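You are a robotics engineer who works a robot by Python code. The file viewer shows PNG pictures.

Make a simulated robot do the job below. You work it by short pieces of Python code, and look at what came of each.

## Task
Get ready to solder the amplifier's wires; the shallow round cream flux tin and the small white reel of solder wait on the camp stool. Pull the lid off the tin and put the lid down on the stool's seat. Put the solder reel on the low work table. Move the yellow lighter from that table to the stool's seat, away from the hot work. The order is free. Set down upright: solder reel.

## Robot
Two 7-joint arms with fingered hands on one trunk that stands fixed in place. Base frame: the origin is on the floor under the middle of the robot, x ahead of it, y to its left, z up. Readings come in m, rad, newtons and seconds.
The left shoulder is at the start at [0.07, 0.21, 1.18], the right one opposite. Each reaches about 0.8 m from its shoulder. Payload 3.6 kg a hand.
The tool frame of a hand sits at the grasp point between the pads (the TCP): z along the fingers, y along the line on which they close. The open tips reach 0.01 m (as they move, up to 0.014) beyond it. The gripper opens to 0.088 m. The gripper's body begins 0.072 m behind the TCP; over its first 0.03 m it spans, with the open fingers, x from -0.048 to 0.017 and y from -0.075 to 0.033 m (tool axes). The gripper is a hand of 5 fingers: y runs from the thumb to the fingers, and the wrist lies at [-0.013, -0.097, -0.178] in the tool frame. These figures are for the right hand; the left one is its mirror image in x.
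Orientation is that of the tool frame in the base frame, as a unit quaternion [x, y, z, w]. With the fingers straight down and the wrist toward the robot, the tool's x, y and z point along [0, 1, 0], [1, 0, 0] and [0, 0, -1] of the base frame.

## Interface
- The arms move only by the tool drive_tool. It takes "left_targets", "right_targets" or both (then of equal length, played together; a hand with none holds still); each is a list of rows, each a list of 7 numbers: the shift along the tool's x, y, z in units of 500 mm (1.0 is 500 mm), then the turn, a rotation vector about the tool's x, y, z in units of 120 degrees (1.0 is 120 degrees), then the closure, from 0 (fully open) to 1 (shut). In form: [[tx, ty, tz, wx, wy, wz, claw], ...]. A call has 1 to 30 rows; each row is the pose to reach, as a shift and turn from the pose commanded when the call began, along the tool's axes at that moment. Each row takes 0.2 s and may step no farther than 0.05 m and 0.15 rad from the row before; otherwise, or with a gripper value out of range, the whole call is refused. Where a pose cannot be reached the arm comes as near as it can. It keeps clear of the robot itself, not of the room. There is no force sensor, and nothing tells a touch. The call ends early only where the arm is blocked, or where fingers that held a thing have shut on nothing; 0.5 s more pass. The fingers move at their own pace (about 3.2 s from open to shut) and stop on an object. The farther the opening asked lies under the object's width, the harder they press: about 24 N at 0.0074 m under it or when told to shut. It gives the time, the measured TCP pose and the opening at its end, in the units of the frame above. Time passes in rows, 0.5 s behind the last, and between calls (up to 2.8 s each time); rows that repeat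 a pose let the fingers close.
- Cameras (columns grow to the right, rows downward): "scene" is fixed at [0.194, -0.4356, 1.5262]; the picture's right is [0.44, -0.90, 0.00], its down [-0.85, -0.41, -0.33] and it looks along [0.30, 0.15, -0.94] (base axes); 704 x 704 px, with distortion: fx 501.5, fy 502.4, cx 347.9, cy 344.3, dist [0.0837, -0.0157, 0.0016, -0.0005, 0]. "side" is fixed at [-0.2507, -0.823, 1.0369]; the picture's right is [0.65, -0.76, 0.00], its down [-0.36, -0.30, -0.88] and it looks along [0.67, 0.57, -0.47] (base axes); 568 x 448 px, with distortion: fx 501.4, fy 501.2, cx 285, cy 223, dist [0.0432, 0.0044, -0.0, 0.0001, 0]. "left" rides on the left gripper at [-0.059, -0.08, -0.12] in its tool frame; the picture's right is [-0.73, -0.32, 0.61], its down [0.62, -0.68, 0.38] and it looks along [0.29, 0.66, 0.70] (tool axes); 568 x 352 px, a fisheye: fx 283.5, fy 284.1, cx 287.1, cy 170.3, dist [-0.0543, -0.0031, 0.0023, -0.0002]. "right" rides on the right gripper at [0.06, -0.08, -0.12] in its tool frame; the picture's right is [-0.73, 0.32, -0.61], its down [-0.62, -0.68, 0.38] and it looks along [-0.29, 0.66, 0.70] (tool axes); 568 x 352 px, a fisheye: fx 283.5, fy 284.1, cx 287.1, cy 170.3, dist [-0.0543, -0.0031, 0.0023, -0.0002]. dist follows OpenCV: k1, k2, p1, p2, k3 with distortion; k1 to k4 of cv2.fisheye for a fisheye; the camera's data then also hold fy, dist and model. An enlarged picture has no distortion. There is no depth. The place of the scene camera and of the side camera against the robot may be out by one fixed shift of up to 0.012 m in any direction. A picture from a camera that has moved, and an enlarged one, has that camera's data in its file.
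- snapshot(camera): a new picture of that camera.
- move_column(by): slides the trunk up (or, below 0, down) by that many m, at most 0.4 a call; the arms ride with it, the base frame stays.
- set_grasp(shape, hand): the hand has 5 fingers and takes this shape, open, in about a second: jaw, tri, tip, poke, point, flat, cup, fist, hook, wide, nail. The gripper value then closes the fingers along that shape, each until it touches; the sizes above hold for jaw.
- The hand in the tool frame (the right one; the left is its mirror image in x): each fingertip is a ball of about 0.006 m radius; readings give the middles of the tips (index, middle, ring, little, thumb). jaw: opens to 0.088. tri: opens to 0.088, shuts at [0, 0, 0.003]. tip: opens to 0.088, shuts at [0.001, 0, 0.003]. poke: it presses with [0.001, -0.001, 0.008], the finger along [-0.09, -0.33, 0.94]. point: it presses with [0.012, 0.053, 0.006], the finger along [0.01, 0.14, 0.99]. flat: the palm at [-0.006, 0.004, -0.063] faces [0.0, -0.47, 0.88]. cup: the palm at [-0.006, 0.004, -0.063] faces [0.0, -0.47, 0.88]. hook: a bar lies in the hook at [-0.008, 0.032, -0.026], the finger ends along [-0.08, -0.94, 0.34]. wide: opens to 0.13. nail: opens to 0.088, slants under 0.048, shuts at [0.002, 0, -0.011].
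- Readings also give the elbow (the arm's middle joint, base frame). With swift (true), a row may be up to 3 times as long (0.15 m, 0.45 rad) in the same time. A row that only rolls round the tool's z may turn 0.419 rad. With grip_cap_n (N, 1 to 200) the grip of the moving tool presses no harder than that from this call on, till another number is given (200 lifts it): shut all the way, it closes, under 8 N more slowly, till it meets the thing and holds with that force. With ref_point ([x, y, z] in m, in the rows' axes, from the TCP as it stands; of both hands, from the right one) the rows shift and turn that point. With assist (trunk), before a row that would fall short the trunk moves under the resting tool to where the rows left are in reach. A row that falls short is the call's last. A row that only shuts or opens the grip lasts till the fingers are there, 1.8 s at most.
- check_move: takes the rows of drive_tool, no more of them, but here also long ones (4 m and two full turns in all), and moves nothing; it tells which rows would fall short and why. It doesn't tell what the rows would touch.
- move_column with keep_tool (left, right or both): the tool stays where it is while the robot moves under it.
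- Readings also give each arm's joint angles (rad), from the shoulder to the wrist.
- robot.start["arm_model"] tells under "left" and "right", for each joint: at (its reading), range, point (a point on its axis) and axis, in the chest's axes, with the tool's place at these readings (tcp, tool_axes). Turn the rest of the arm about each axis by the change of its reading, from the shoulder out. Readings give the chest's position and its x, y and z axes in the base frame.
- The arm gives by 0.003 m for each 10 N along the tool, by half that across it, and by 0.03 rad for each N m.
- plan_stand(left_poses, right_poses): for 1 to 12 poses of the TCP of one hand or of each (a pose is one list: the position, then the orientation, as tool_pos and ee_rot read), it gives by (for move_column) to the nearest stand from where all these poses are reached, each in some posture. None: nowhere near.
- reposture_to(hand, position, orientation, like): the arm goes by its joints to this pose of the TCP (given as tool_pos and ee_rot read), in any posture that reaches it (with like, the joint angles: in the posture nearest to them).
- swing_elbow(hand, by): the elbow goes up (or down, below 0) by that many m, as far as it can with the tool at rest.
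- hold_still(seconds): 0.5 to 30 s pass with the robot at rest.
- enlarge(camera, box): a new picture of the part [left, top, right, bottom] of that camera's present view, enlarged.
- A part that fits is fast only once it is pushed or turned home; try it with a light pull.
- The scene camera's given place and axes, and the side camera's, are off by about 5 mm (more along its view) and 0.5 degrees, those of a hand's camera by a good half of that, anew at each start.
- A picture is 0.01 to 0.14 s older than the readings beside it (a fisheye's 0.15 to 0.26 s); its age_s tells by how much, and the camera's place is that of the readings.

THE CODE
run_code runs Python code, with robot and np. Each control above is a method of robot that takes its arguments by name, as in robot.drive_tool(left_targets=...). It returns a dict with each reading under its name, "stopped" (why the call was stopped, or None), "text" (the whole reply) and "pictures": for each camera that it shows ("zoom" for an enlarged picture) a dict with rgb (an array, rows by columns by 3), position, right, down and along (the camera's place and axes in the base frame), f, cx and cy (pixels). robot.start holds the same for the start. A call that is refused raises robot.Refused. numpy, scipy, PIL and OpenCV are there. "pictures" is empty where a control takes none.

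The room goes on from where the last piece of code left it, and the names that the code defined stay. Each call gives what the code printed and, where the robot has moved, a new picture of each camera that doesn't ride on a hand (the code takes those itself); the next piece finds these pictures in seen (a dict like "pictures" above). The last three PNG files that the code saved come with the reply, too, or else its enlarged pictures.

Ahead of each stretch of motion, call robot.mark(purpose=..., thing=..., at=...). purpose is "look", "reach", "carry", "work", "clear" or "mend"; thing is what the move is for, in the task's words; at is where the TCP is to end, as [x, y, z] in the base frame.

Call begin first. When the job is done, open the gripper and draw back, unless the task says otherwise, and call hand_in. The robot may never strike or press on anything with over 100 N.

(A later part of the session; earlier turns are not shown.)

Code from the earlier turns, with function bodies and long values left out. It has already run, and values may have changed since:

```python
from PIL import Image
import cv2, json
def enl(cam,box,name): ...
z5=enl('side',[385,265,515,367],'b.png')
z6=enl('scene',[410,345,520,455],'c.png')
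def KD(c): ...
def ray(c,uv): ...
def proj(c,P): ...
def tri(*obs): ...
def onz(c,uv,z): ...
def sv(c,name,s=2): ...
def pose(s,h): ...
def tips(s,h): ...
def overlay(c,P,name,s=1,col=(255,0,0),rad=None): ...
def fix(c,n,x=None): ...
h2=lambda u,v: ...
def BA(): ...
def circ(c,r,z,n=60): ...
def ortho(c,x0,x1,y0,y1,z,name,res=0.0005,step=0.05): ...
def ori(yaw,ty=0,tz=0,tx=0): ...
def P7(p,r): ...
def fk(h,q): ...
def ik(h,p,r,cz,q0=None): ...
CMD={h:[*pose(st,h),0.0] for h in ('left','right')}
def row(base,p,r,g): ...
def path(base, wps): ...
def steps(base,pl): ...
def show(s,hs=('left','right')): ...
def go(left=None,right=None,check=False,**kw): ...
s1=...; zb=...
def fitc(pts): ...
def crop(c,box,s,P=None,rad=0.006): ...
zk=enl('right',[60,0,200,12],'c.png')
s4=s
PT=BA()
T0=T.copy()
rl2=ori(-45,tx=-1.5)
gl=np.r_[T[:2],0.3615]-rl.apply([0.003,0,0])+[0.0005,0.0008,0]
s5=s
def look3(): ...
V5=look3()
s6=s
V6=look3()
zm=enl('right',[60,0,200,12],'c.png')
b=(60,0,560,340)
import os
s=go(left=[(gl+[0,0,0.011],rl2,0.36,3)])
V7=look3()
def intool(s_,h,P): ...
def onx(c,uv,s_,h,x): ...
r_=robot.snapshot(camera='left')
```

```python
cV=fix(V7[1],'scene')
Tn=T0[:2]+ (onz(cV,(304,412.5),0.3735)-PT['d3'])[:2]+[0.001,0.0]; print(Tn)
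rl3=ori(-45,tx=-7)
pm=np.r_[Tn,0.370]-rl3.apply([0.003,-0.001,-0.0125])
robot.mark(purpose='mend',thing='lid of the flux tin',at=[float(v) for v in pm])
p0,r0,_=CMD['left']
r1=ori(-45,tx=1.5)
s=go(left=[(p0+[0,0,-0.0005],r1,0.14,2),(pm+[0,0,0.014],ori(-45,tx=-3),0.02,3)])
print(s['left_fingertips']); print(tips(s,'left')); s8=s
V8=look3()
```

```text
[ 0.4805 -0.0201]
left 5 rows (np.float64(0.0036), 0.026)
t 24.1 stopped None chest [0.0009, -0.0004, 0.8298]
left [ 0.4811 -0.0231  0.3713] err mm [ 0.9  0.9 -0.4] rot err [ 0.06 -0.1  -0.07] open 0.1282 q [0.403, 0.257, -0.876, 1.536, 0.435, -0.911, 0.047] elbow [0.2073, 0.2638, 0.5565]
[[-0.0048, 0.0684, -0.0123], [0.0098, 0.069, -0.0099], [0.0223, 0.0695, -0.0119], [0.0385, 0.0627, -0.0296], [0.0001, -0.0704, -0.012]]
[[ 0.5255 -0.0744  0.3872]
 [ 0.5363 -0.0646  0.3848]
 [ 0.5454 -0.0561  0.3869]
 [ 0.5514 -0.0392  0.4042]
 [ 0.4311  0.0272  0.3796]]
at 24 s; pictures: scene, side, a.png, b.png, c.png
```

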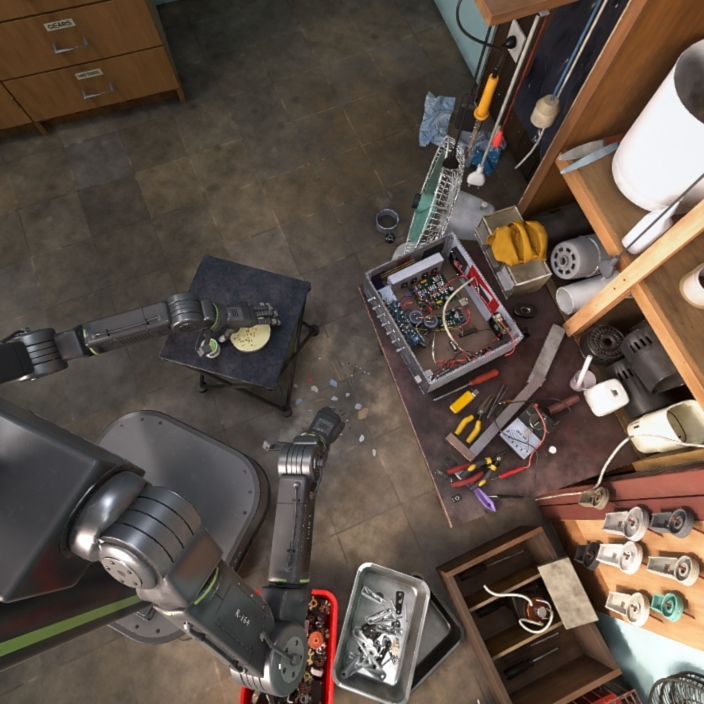

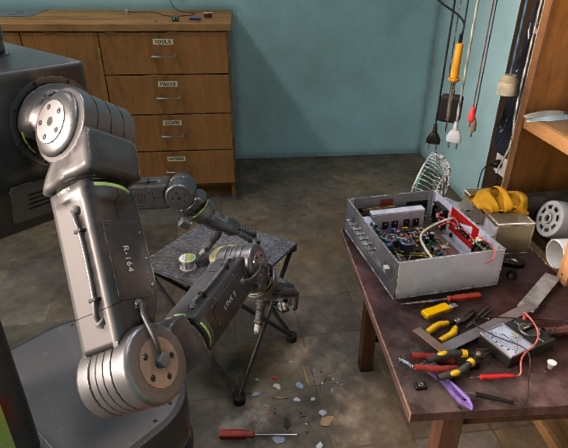

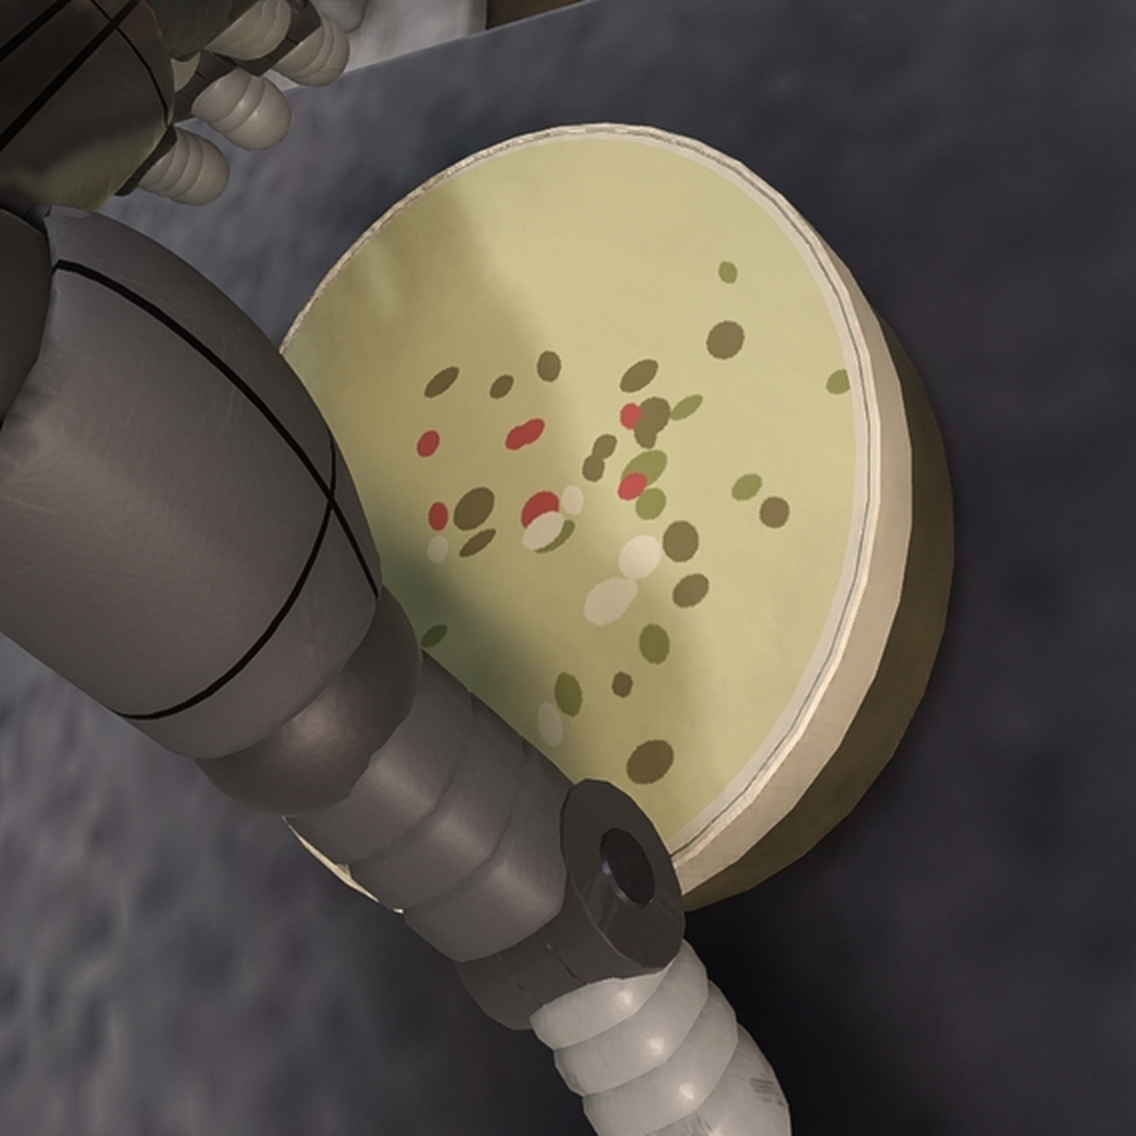

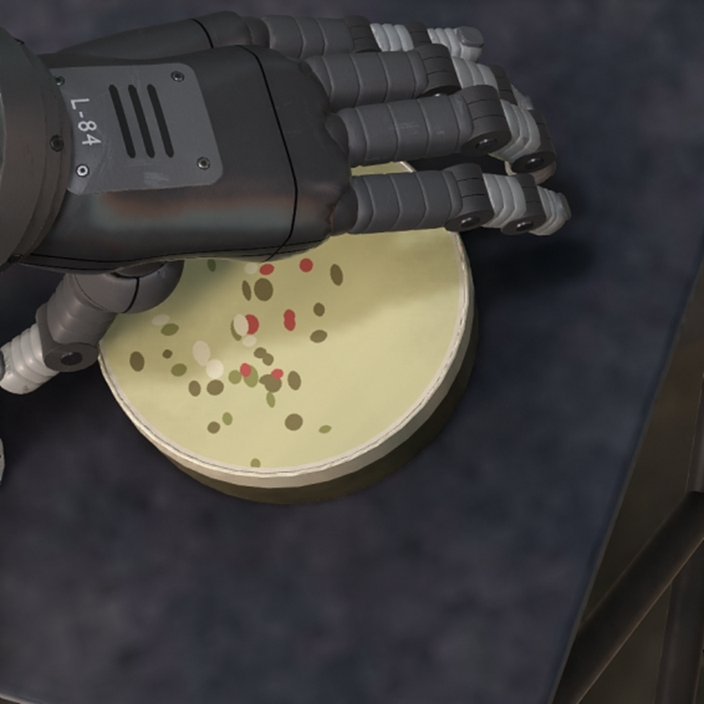

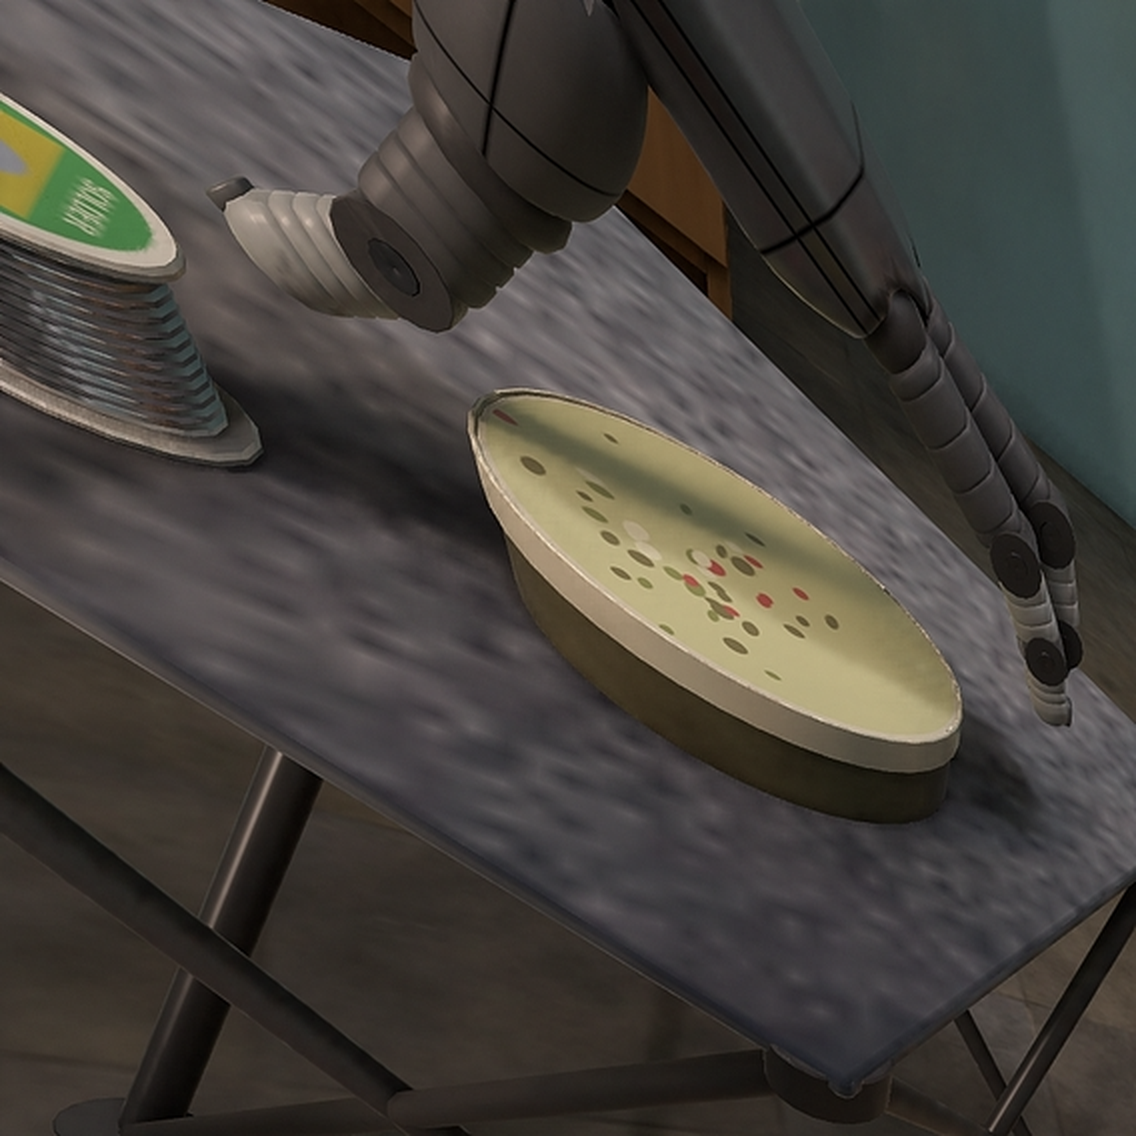

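```python
cV=fix(V8[1],'scene'); cL=fix(V8[0],'left')
ds=[tri((cV,a_),(cL,h2(*b_)))[0]-PT[k] for k,a_,b_ in (('d3',(294,422),(725,339)),('d2',(336,274),(442,381)),('d4',(137,361),(650,761)))]
print(ds); T=np.r_[np.array([0.4943,-0.0415])+np.mean(ds,0)[:2],0.370]; print(T,np.linalg.norm(T[:2]-[0.4943,-0.0415]))
pm=T-rl3.apply([0.004,-0.002,-0.0125]); print(pm)
for nm,v in (('thumb open',[0,-0.067,-0.0095]),('thumb shut',[0,-0.055,-0.001]),('IP open',[0,-0.0545,-0.0255]),('IP',[0,-0.053,-0.019]),('middle',[0.01,0.049,0.0024]),('index',[-0.005,0.051,0.001])):
    P=pm+rl3.apply(v); print(nm,P,'to reel',np.linalg.norm(P[:2]-PT['reel'][:2]).round(4),'to tin',np.linalg.norm(P[:2]-T[:2]).round(4))
print('cam',pm+rl3.apply([-0.059,-0.08,-0.12]),'body',pm+rl3.apply([0,-0.075,-0.072]))
```

```text
[array([-0.0169,  0.0231,  0.0023]), array([-0.017 ,  0.0211,  0.0027]), array([-0.0149,  0.0229,  0.0023])]
[ 0.478  -0.0191  0.37  ] 0.02767173598653317
[ 0.4777 -0.0244  0.3578]
thumb open [0.4298 0.0234 0.3591] to reel 0.0383 to tin 0.0643
thumb shut [0.439  0.0143 0.3521] to reel 0.0512 to tin 0.0514
IP open [0.4372 0.016  0.3765] to reel 0.0488 to tin 0.0538
IP [0.4388 0.0144 0.3702] to reel 0.051 to tin 0.0516
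middle [ 0.5193 -0.052   0.3614] to reel 0.1553 to tin 0.0528
index [ 0.51   -0.0638  0.3631] to reel 0.1567 to tin 0.055
cam [0.3695 0.0003 0.4672] body [0.4188 0.0344 0.4202]
at 24 s; pictures: none, as the robot has not moved
```

```python
T=np.array([0.4785,-0.0185,0.370])
gl=T-rl3.apply([0.004,-0.002,-0.0125])
robot.mark(purpose='mend',thing='lid of the flux tin',at=[float(v) for v in gl])
s=go(left=[(gl,rl3,0.045,4),(gl,rl3,0.36,1)],grip_cap_n=9)
print(s['left_fingertips']); print(tips(s,'left')); s9=s
V9=look3()
```

```text
left 5 rows (np.float64(0.0057), 0.017)
t 26.7 stopped None chest [0.0009, -0.0004, 0.8298]
left [ 0.4792 -0.0217  0.3599] err mm [1.  2.1 2.1] rot err [-0.05  0.26 -0.15] open 0.1033 q [0.361, 0.271, -0.873, 1.517, 0.429, -0.791, 0.028] elbow [0.1941, 0.2686, 0.5512]
[[-0.0045, 0.0516, 0.0016], [0.0093, 0.0504, 0.0022], [0.0231, 0.0495, -0.0005], [0.0362, 0.0473, -0.0163], [-0.0008, -0.0617, -0.0051]]
[[ 0.5123 -0.0613  0.3645]
 [ 0.5213 -0.0508  0.3637]
 [ 0.5302 -0.0402  0.3662]
 [ 0.5367 -0.028   0.3816]
 [ 0.435   0.0216  0.3576]]
at 27 s; pictures: scene, side, a.png, b.png, c.png
```

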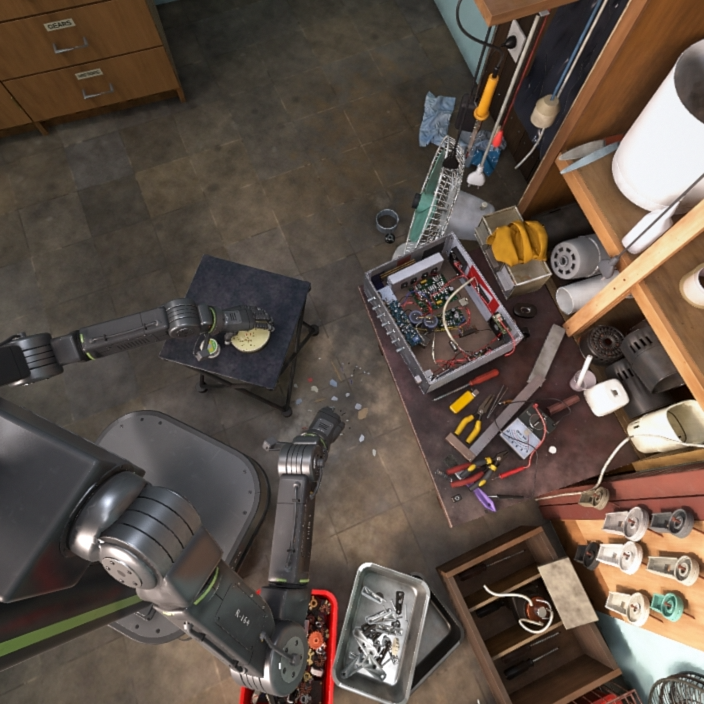

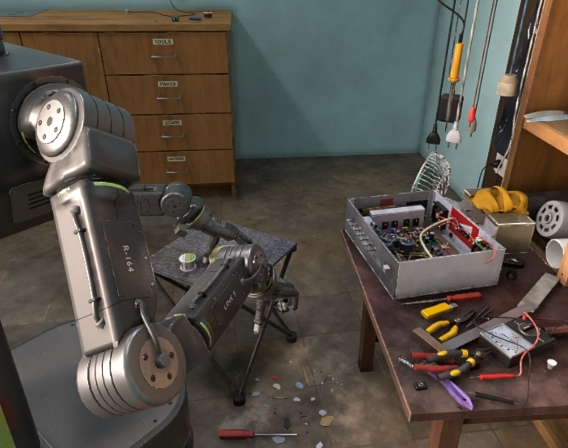

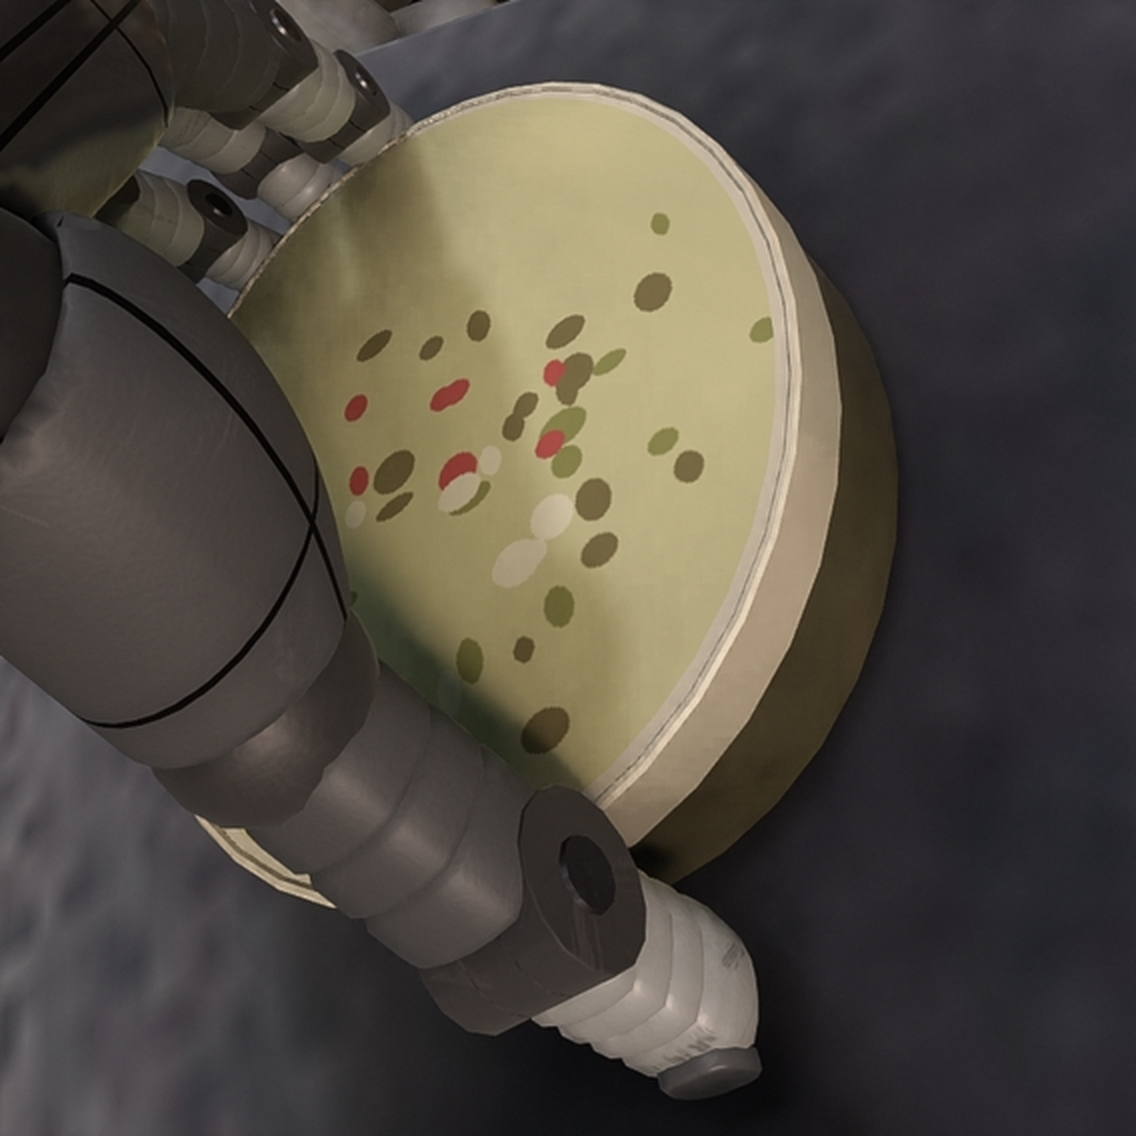

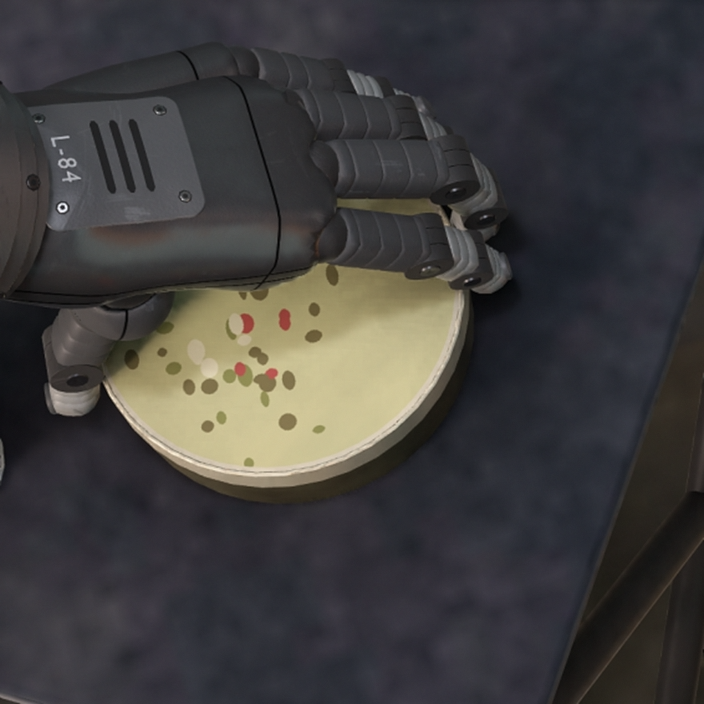

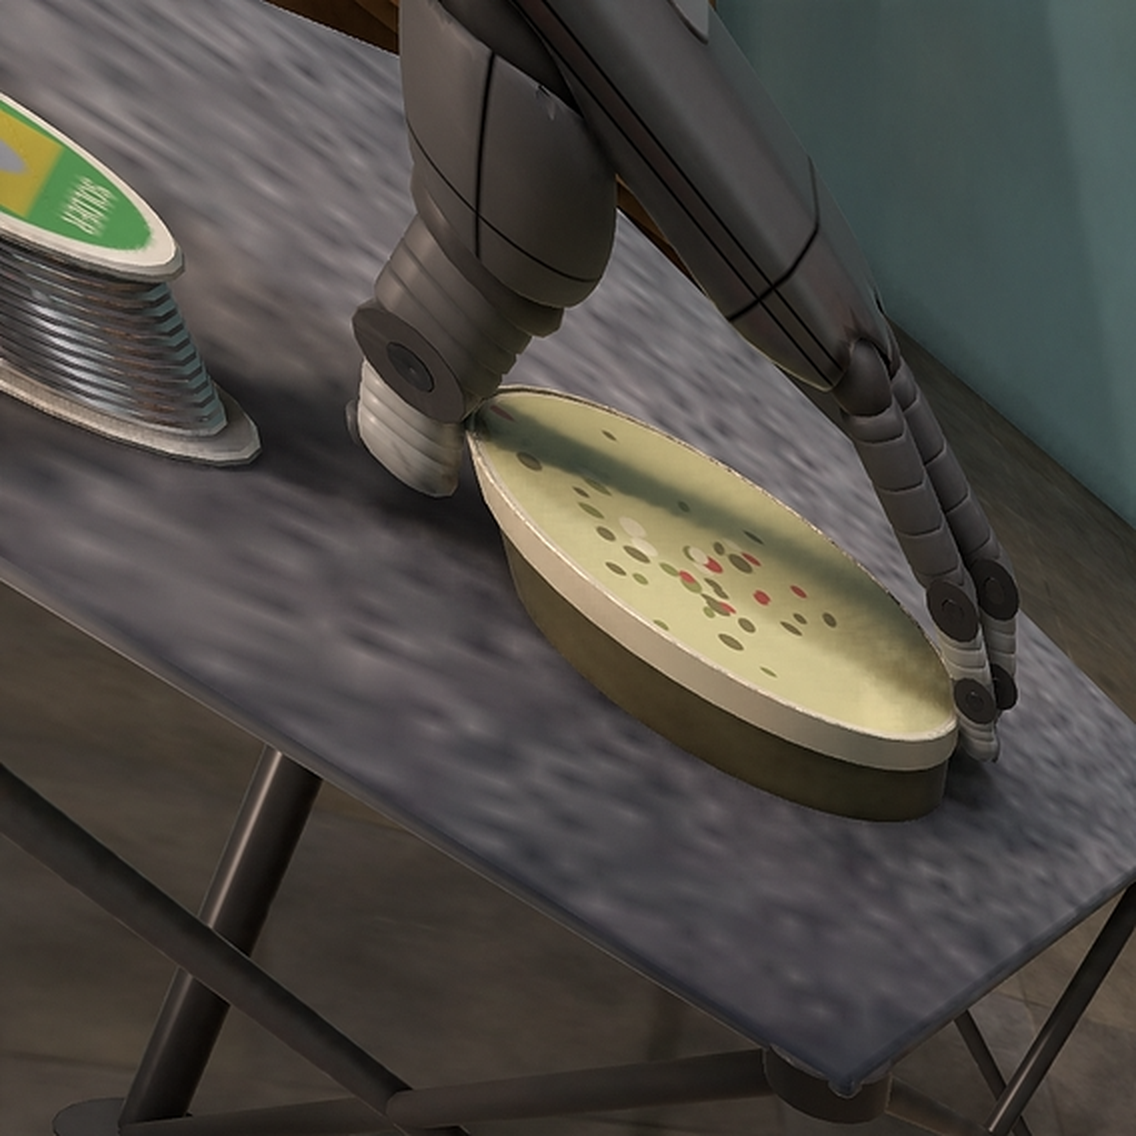

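```python
tgt=gl+[0.002,-0.002,0.008]
robot.mark(purpose='work',thing='lid of the flux tin',at=[float(v) for v in tgt])
s=go(left=[(tgt,rl3,0.36,3)])
print(s['left_fingertips']); print(tips(s,'left')); s10=s
V10=look3()
```

```text
left 3 rows (np.float64(0.0028), 0.0)
t 27.8 stopped None chest [0.0009, -0.0005, 0.8298]
left [ 0.4809 -0.0251  0.366 ] err mm [0.7 0.7 0.2] rot err [ 0.05  0.31 -0.15] open 0.0998 q [0.372, 0.267, -0.871, 1.527, 0.431, -0.813, 0.033] elbow [0.1992, 0.2687, 0.5542]
[[-0.0038, 0.048, 0.0032], [0.0095, 0.0468, 0.0048], [0.0227, 0.045, 0.0016], [0.0356, 0.0438, -0.0136], [-0.0008, -0.0617, -0.0051]]
[[ 0.5121 -0.0618  0.3685]
 [ 0.5208 -0.0517  0.3667]
 [ 0.5287 -0.0409  0.3696]
 [ 0.5357 -0.0297  0.3845]
 [ 0.4367  0.0182  0.3638]]
at 28 s; pictures: scene, side, a.png, b.png, c.png
```

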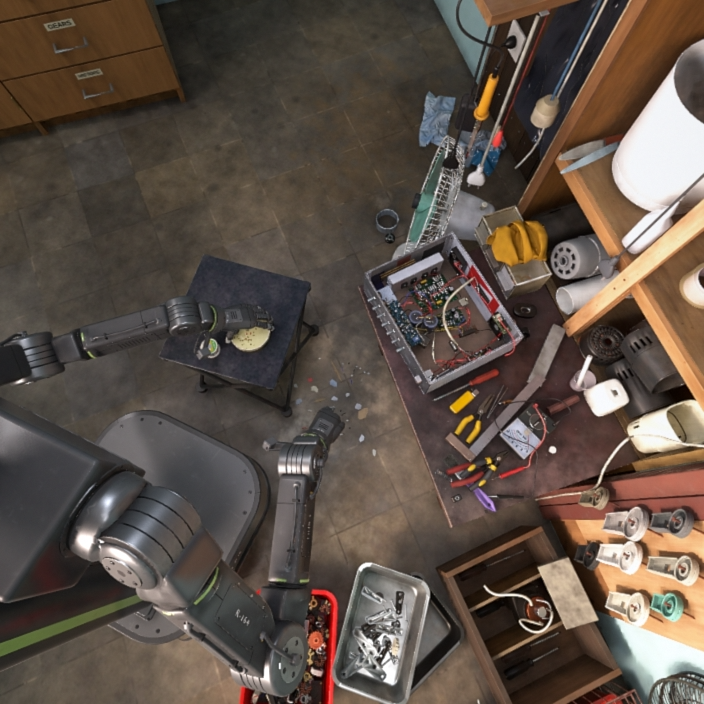

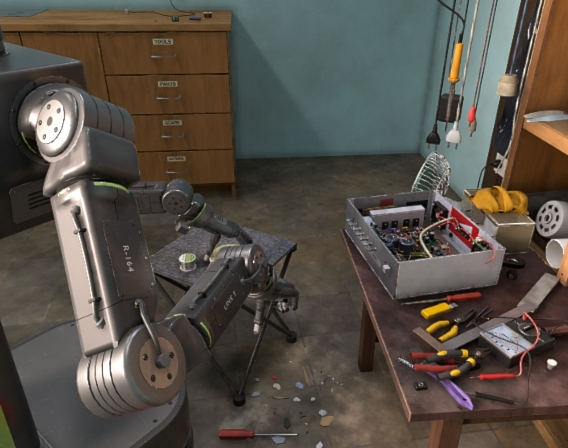

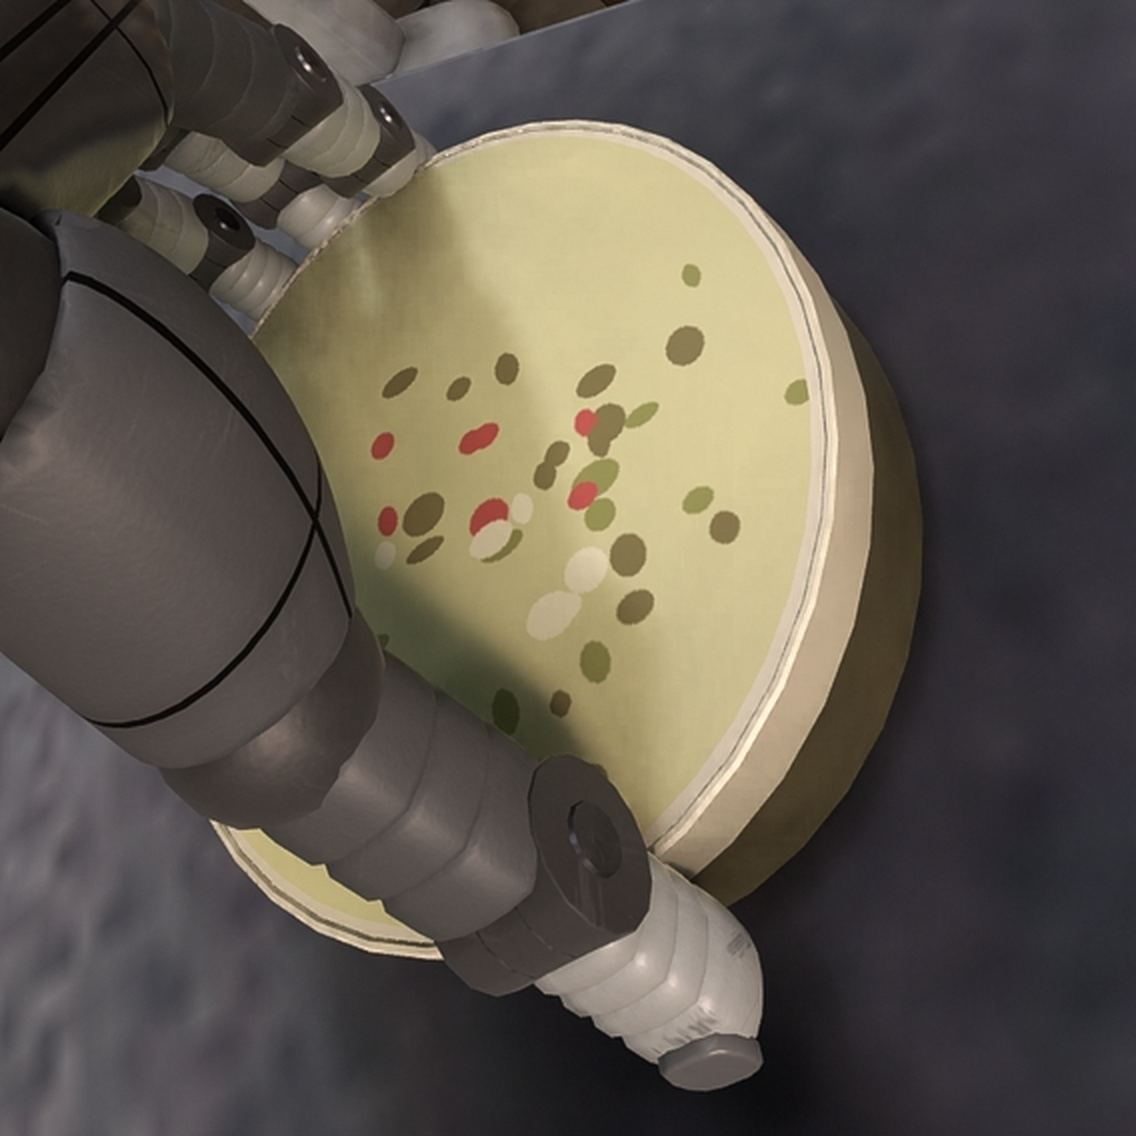

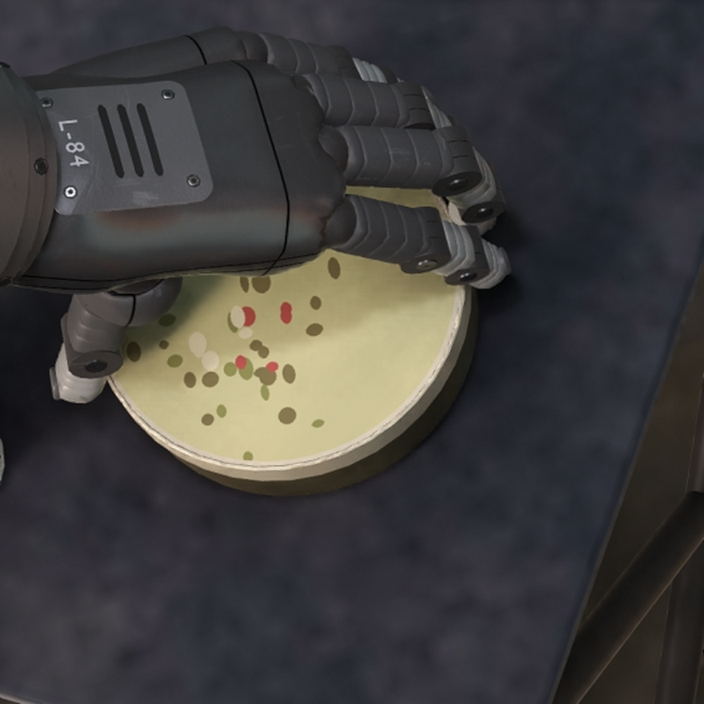

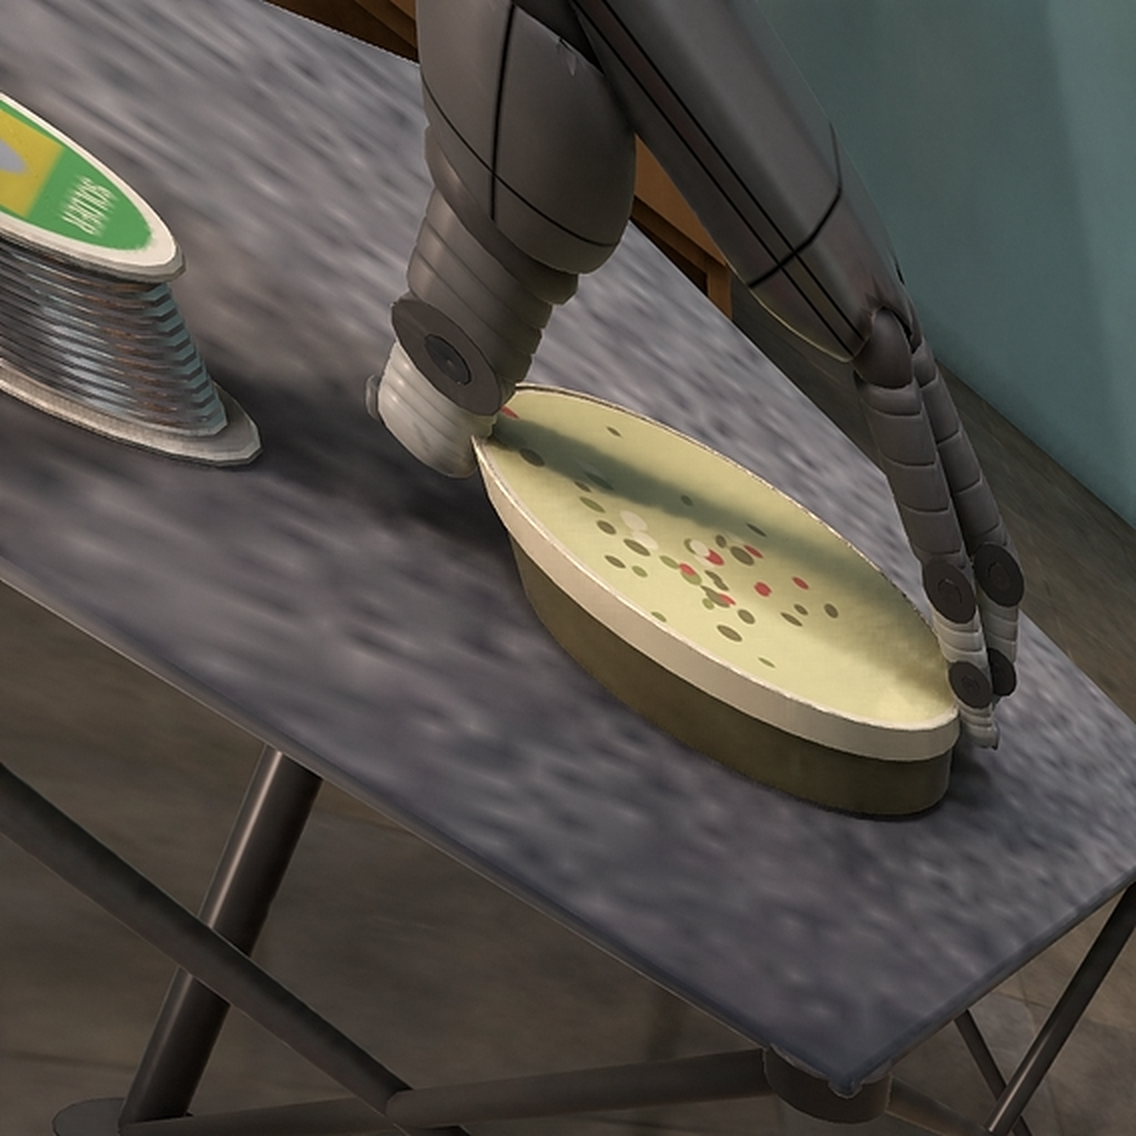

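```python
zn=enl('right',[60,0,200,12],'c.png')
b=(60,0,560,340)
Image.fromarray(np.vstack([crop(zk,b,2),crop(zn,b,2)])).save('b.png')
b=(225,175,525,435)
Image.fromarray(np.hstack([crop(V9[2],b,3),crop(V10[2],b,3)])).save('a.png')
zo=enl('right',[135,0,175,8],'c.png'); Image.fromarray(crop(zo,(0,0,568,568),2)).save('c.png')
```

```text
at 28 s; pictures: b.png, a.png, c.png
```

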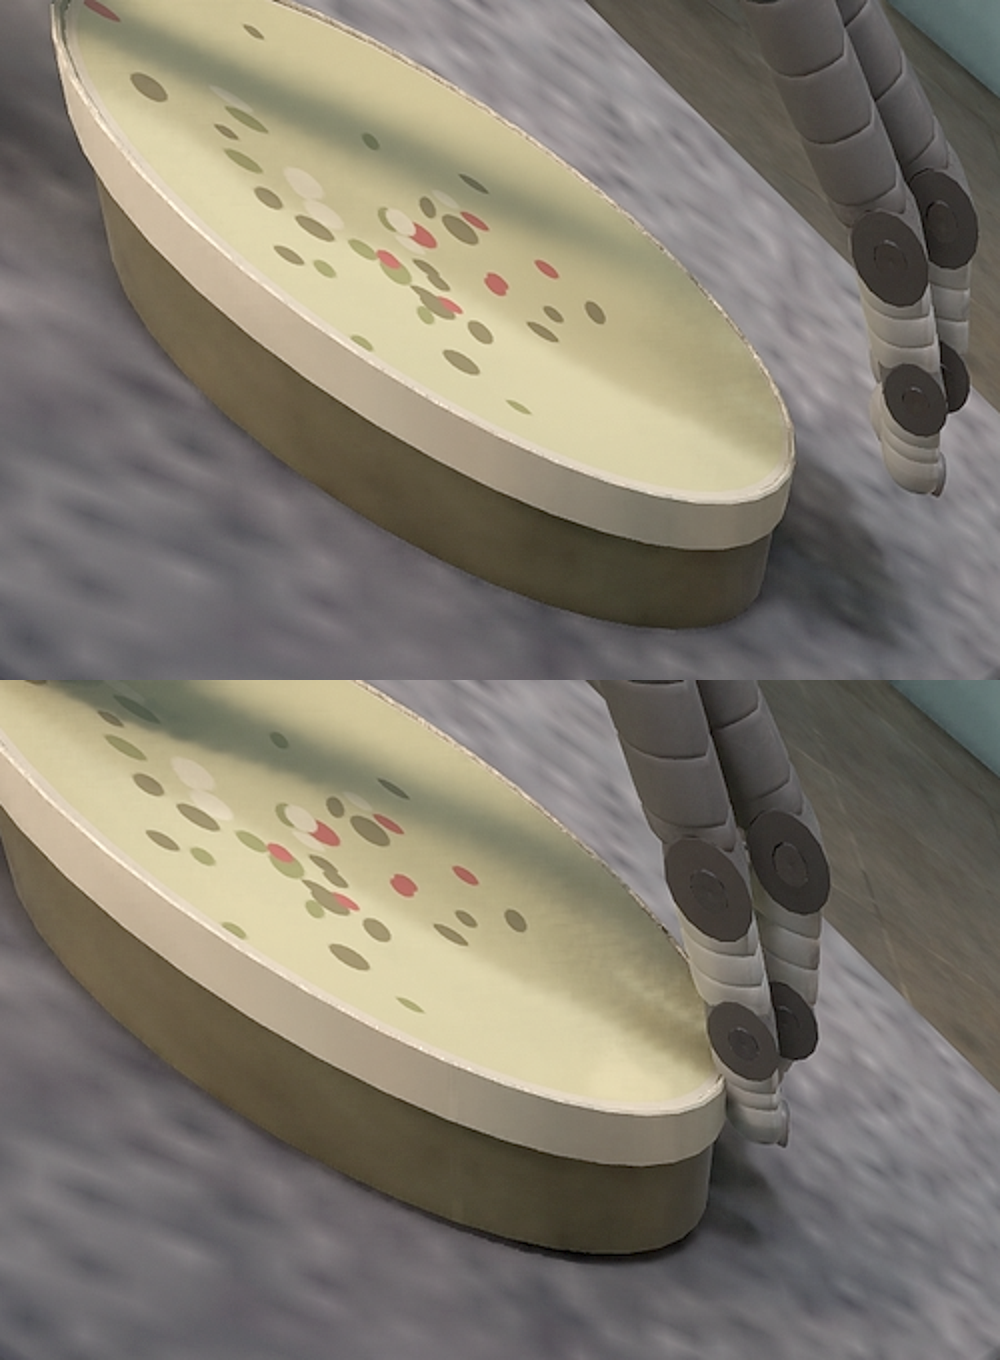

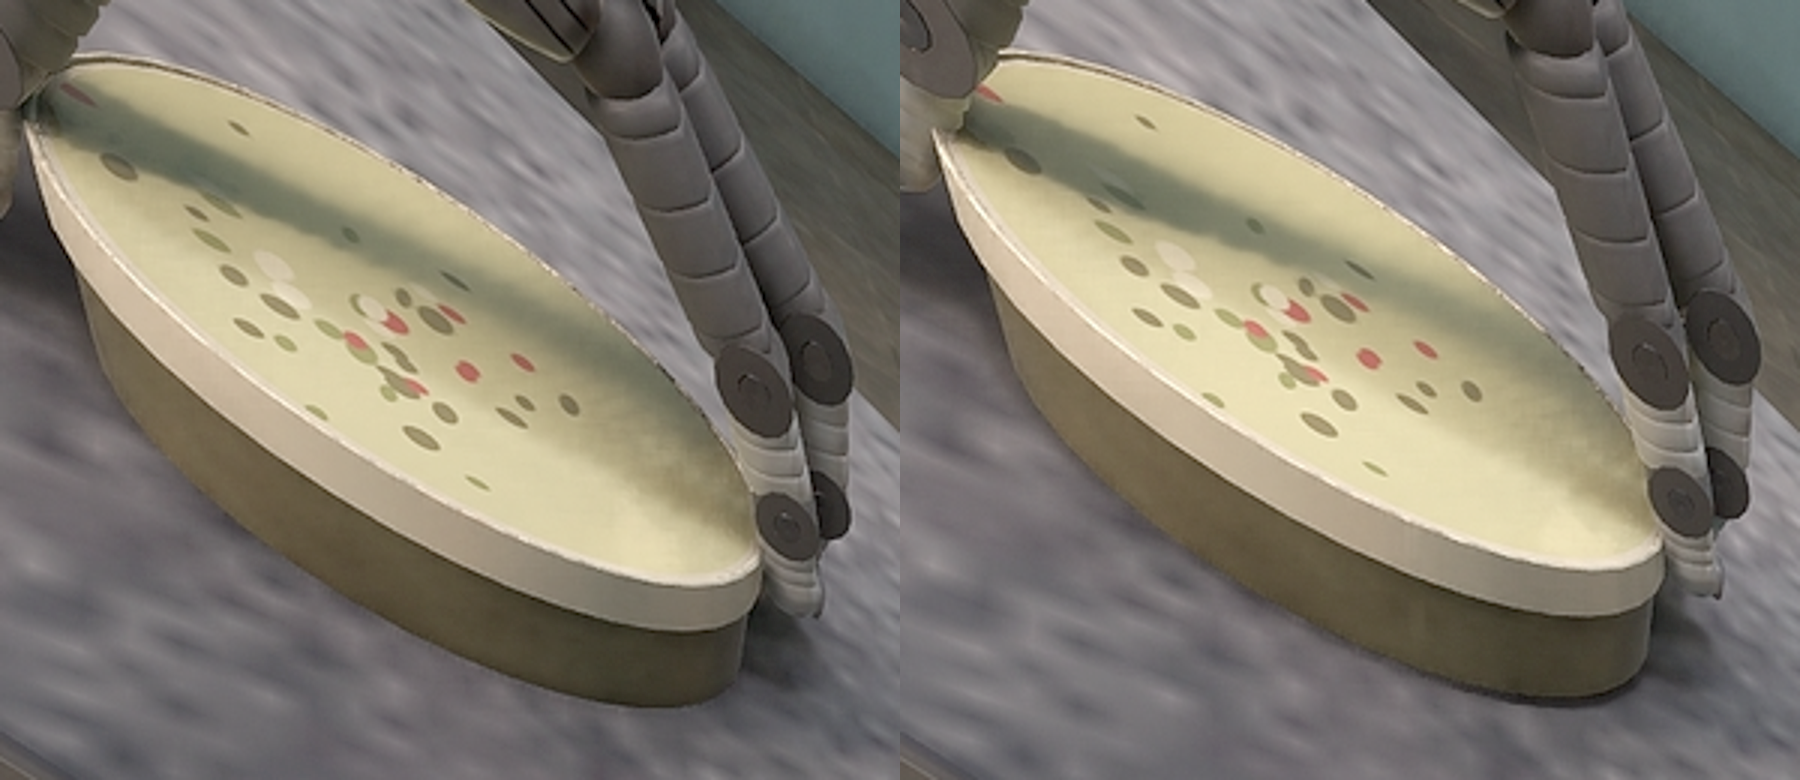

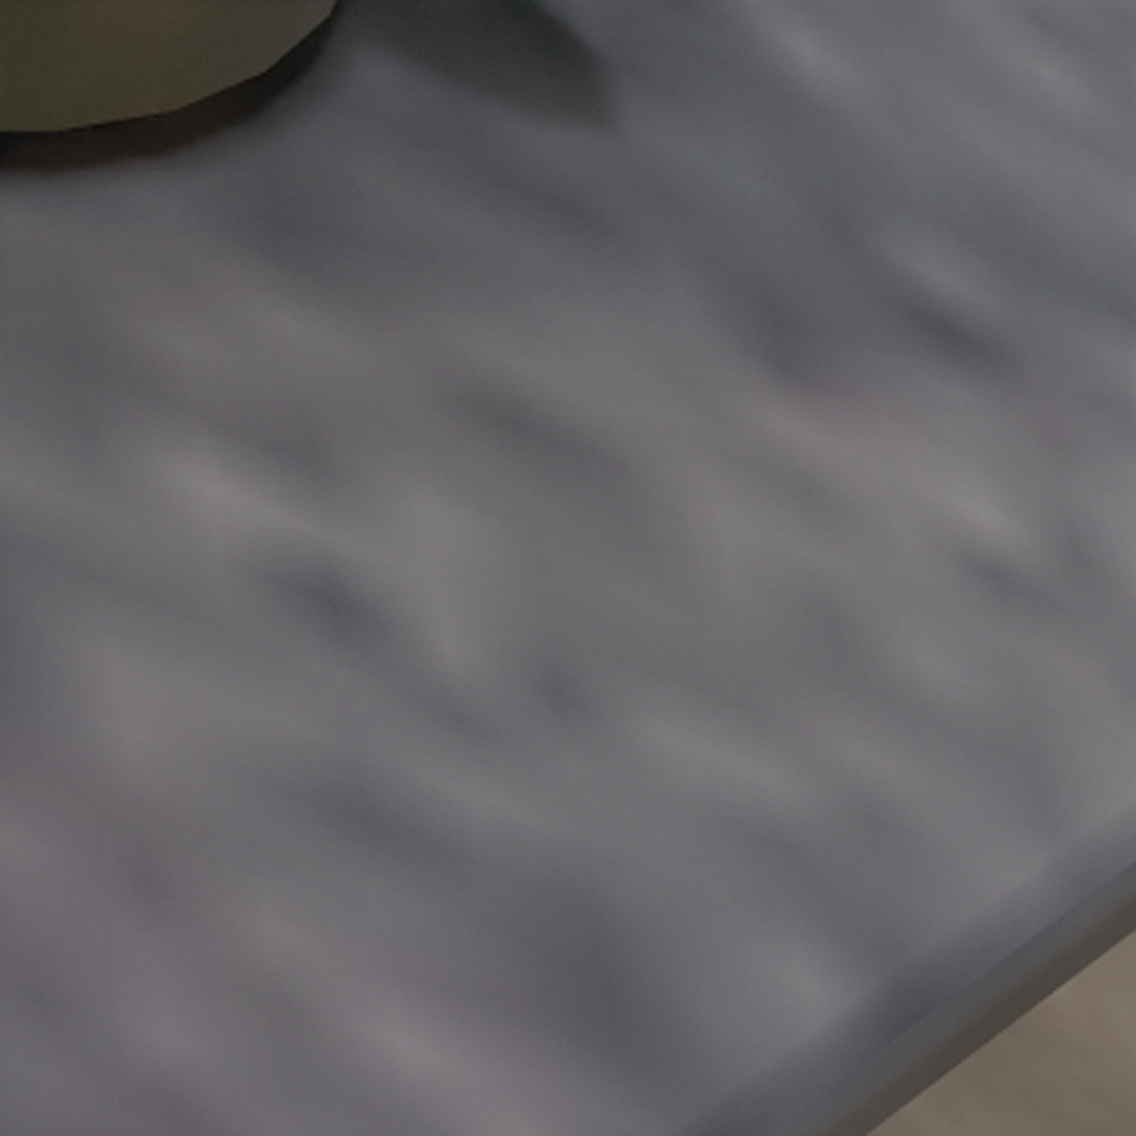

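```python
def blob(c,uv,w=7):
    g=c['rgb'].astype(float)[...,:2].mean(2); u0,v0=uv
    for _ in range(3):
        ui,vi=int(round(u0)),int(round(v0)); p=g[vi-w:vi+w+1,ui-w:ui+w+1]
        hi=np.percentile(p,85); lo=p[w-1:w+2,w-1:w+2].min(); m=(p<(hi+lo)/2+0.25*(hi-lo)).astype(np.uint8)
        n,l=cv2.connectedComponents(m); wt=np.clip((hi-p)/(hi-lo),0,1)*(l==l[w,w])
        yy,xx=np.mgrid[-w:w+1,-w:w+1]; u0,v0=ui+(wt*xx).sum()/wt.sum(),vi+(wt*yy).sum()/wt.sum()
    return u0,v0
def lidpts(V,pp): return np.array([tri((fix(V[1],'scene'),blob(V[1],a_,13)),(fix(V[2],'right'),blob(V[2],h2(*b_),9)))[0] for a_,b_ in pp])
A9=lidpts(V9,[((287.5,422),(731,642)),((332.5,275),(829,620)),((131.5,359),(529,461)),((208,426),(616,569))])
A10=lidpts(V10,[((287,415.5),(730,633)),((334,268),(831,610)),((134,351),(533,457)),((207.5,419.5),(615,562))])
print(A9,A10-A9,sep='\n')
for V in (V9,V10): print(V[2]['position'],V[2]['along'])
for nm,V,s_,pp in (('V9',V9,s9,[((75,381),(588,874)),((48,399),(712,1075))]),('V10',V10,s10,[((96,366),(595,838)),((55,382),(712,1063))])):
    q=[tri((fix(V[1],'scene'),a_),(fix(V[0],'left'),h2(*b_)))[0] for a_,b_ in pp]; print(nm,q,[intool(s_,'left',x) for x in q])
```

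```text
[[ 0.4497 -0.0385  0.3701]
 [ 0.4929 -0.027   0.3688]
 [ 0.4482  0.0077  0.3728]
 [ 0.4395 -0.0204  0.37  ]]
[[ 0.001   0.0008  0.0012]
 [-0.0015 -0.0017  0.0036]
 [ 0.0011  0.0008 -0.0011]
 [ 0.0013  0.0009  0.0006]]
[ 0.2632 -0.2341  0.5209] [ 0.6559 -0.2887 -0.6976]
[ 0.2632 -0.2341  0.5209] [ 0.6558 -0.2887 -0.6976]
V9 [array([0.4336, 0.0144, 0.3774]), array([0.4309, 0.0271, 0.3548])] [array([-0.007 , -0.0552, -0.0243]), array([ 0.0002, -0.0688, -0.0032])]
V10 [array([0.4387, 0.01  , 0.3807]), array([0.4343, 0.0249, 0.3607])] [array([-0.0052, -0.0526, -0.021 ]), array([ 0.0022, -0.0685, -0.0028])]
at 28 s; pictures: none, as the robot has not moved
```

```python
tgt=CMD['left'][0]+[0.007,-0.0235,-0.006]
robot.mark(purpose='mend',thing='flux tin',at=[float(v) for v in tgt])
s=go(left=[(CMD['left'][0]+[0.0015,-0.005,-0.005],rl3,0.36,2),(tgt,rl3,0.36,4),(tgt,rl3,0.06,1)])
print(tips(s,'left'))
V11=look3()
c6=fix(z6,'scene'); c5=fix(z5,'side')
for a_,b_ in [((244,490),(143,246)),((611,136),(459,133)),((582,150),(443,137))]: print(tri((c6,a_),(c5,b_)))
```

```text
left 7 rows (np.float64(0.0064), 0.0)
t 30.7 stopped None chest [0.0009, -0.0005, 0.8298]
left [ 0.4881 -0.0504  0.3592] err mm [ 0.9 -1.1 -0.6] rot err [ 0.01  0.41 -0.16] open 0.1257 q [0.4, 0.19, -0.883, 1.433, 0.403, -0.794, 0.033] elbow [0.2066, 0.2465, 0.5564]
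[[ 0.5301 -0.1003  0.3763]
 [ 0.5409 -0.0913  0.3739]
 [ 0.5508 -0.0794  0.3783]
 [ 0.557  -0.0648  0.395 ]
 [ 0.4364  0.0003  0.3644]]
(array([ 0.4699, -0.5323,  0.4367]), [0.0004, 0.0004])
(array([ 0.6455, -0.602 ,  0.4292]), [0.0001, 0.0001])
(array([ 0.6372, -0.5961,  0.4286]), [0.0017, 0.0017])
at 31 s; pictures: scene, side, a.png, b.png, c.png
```

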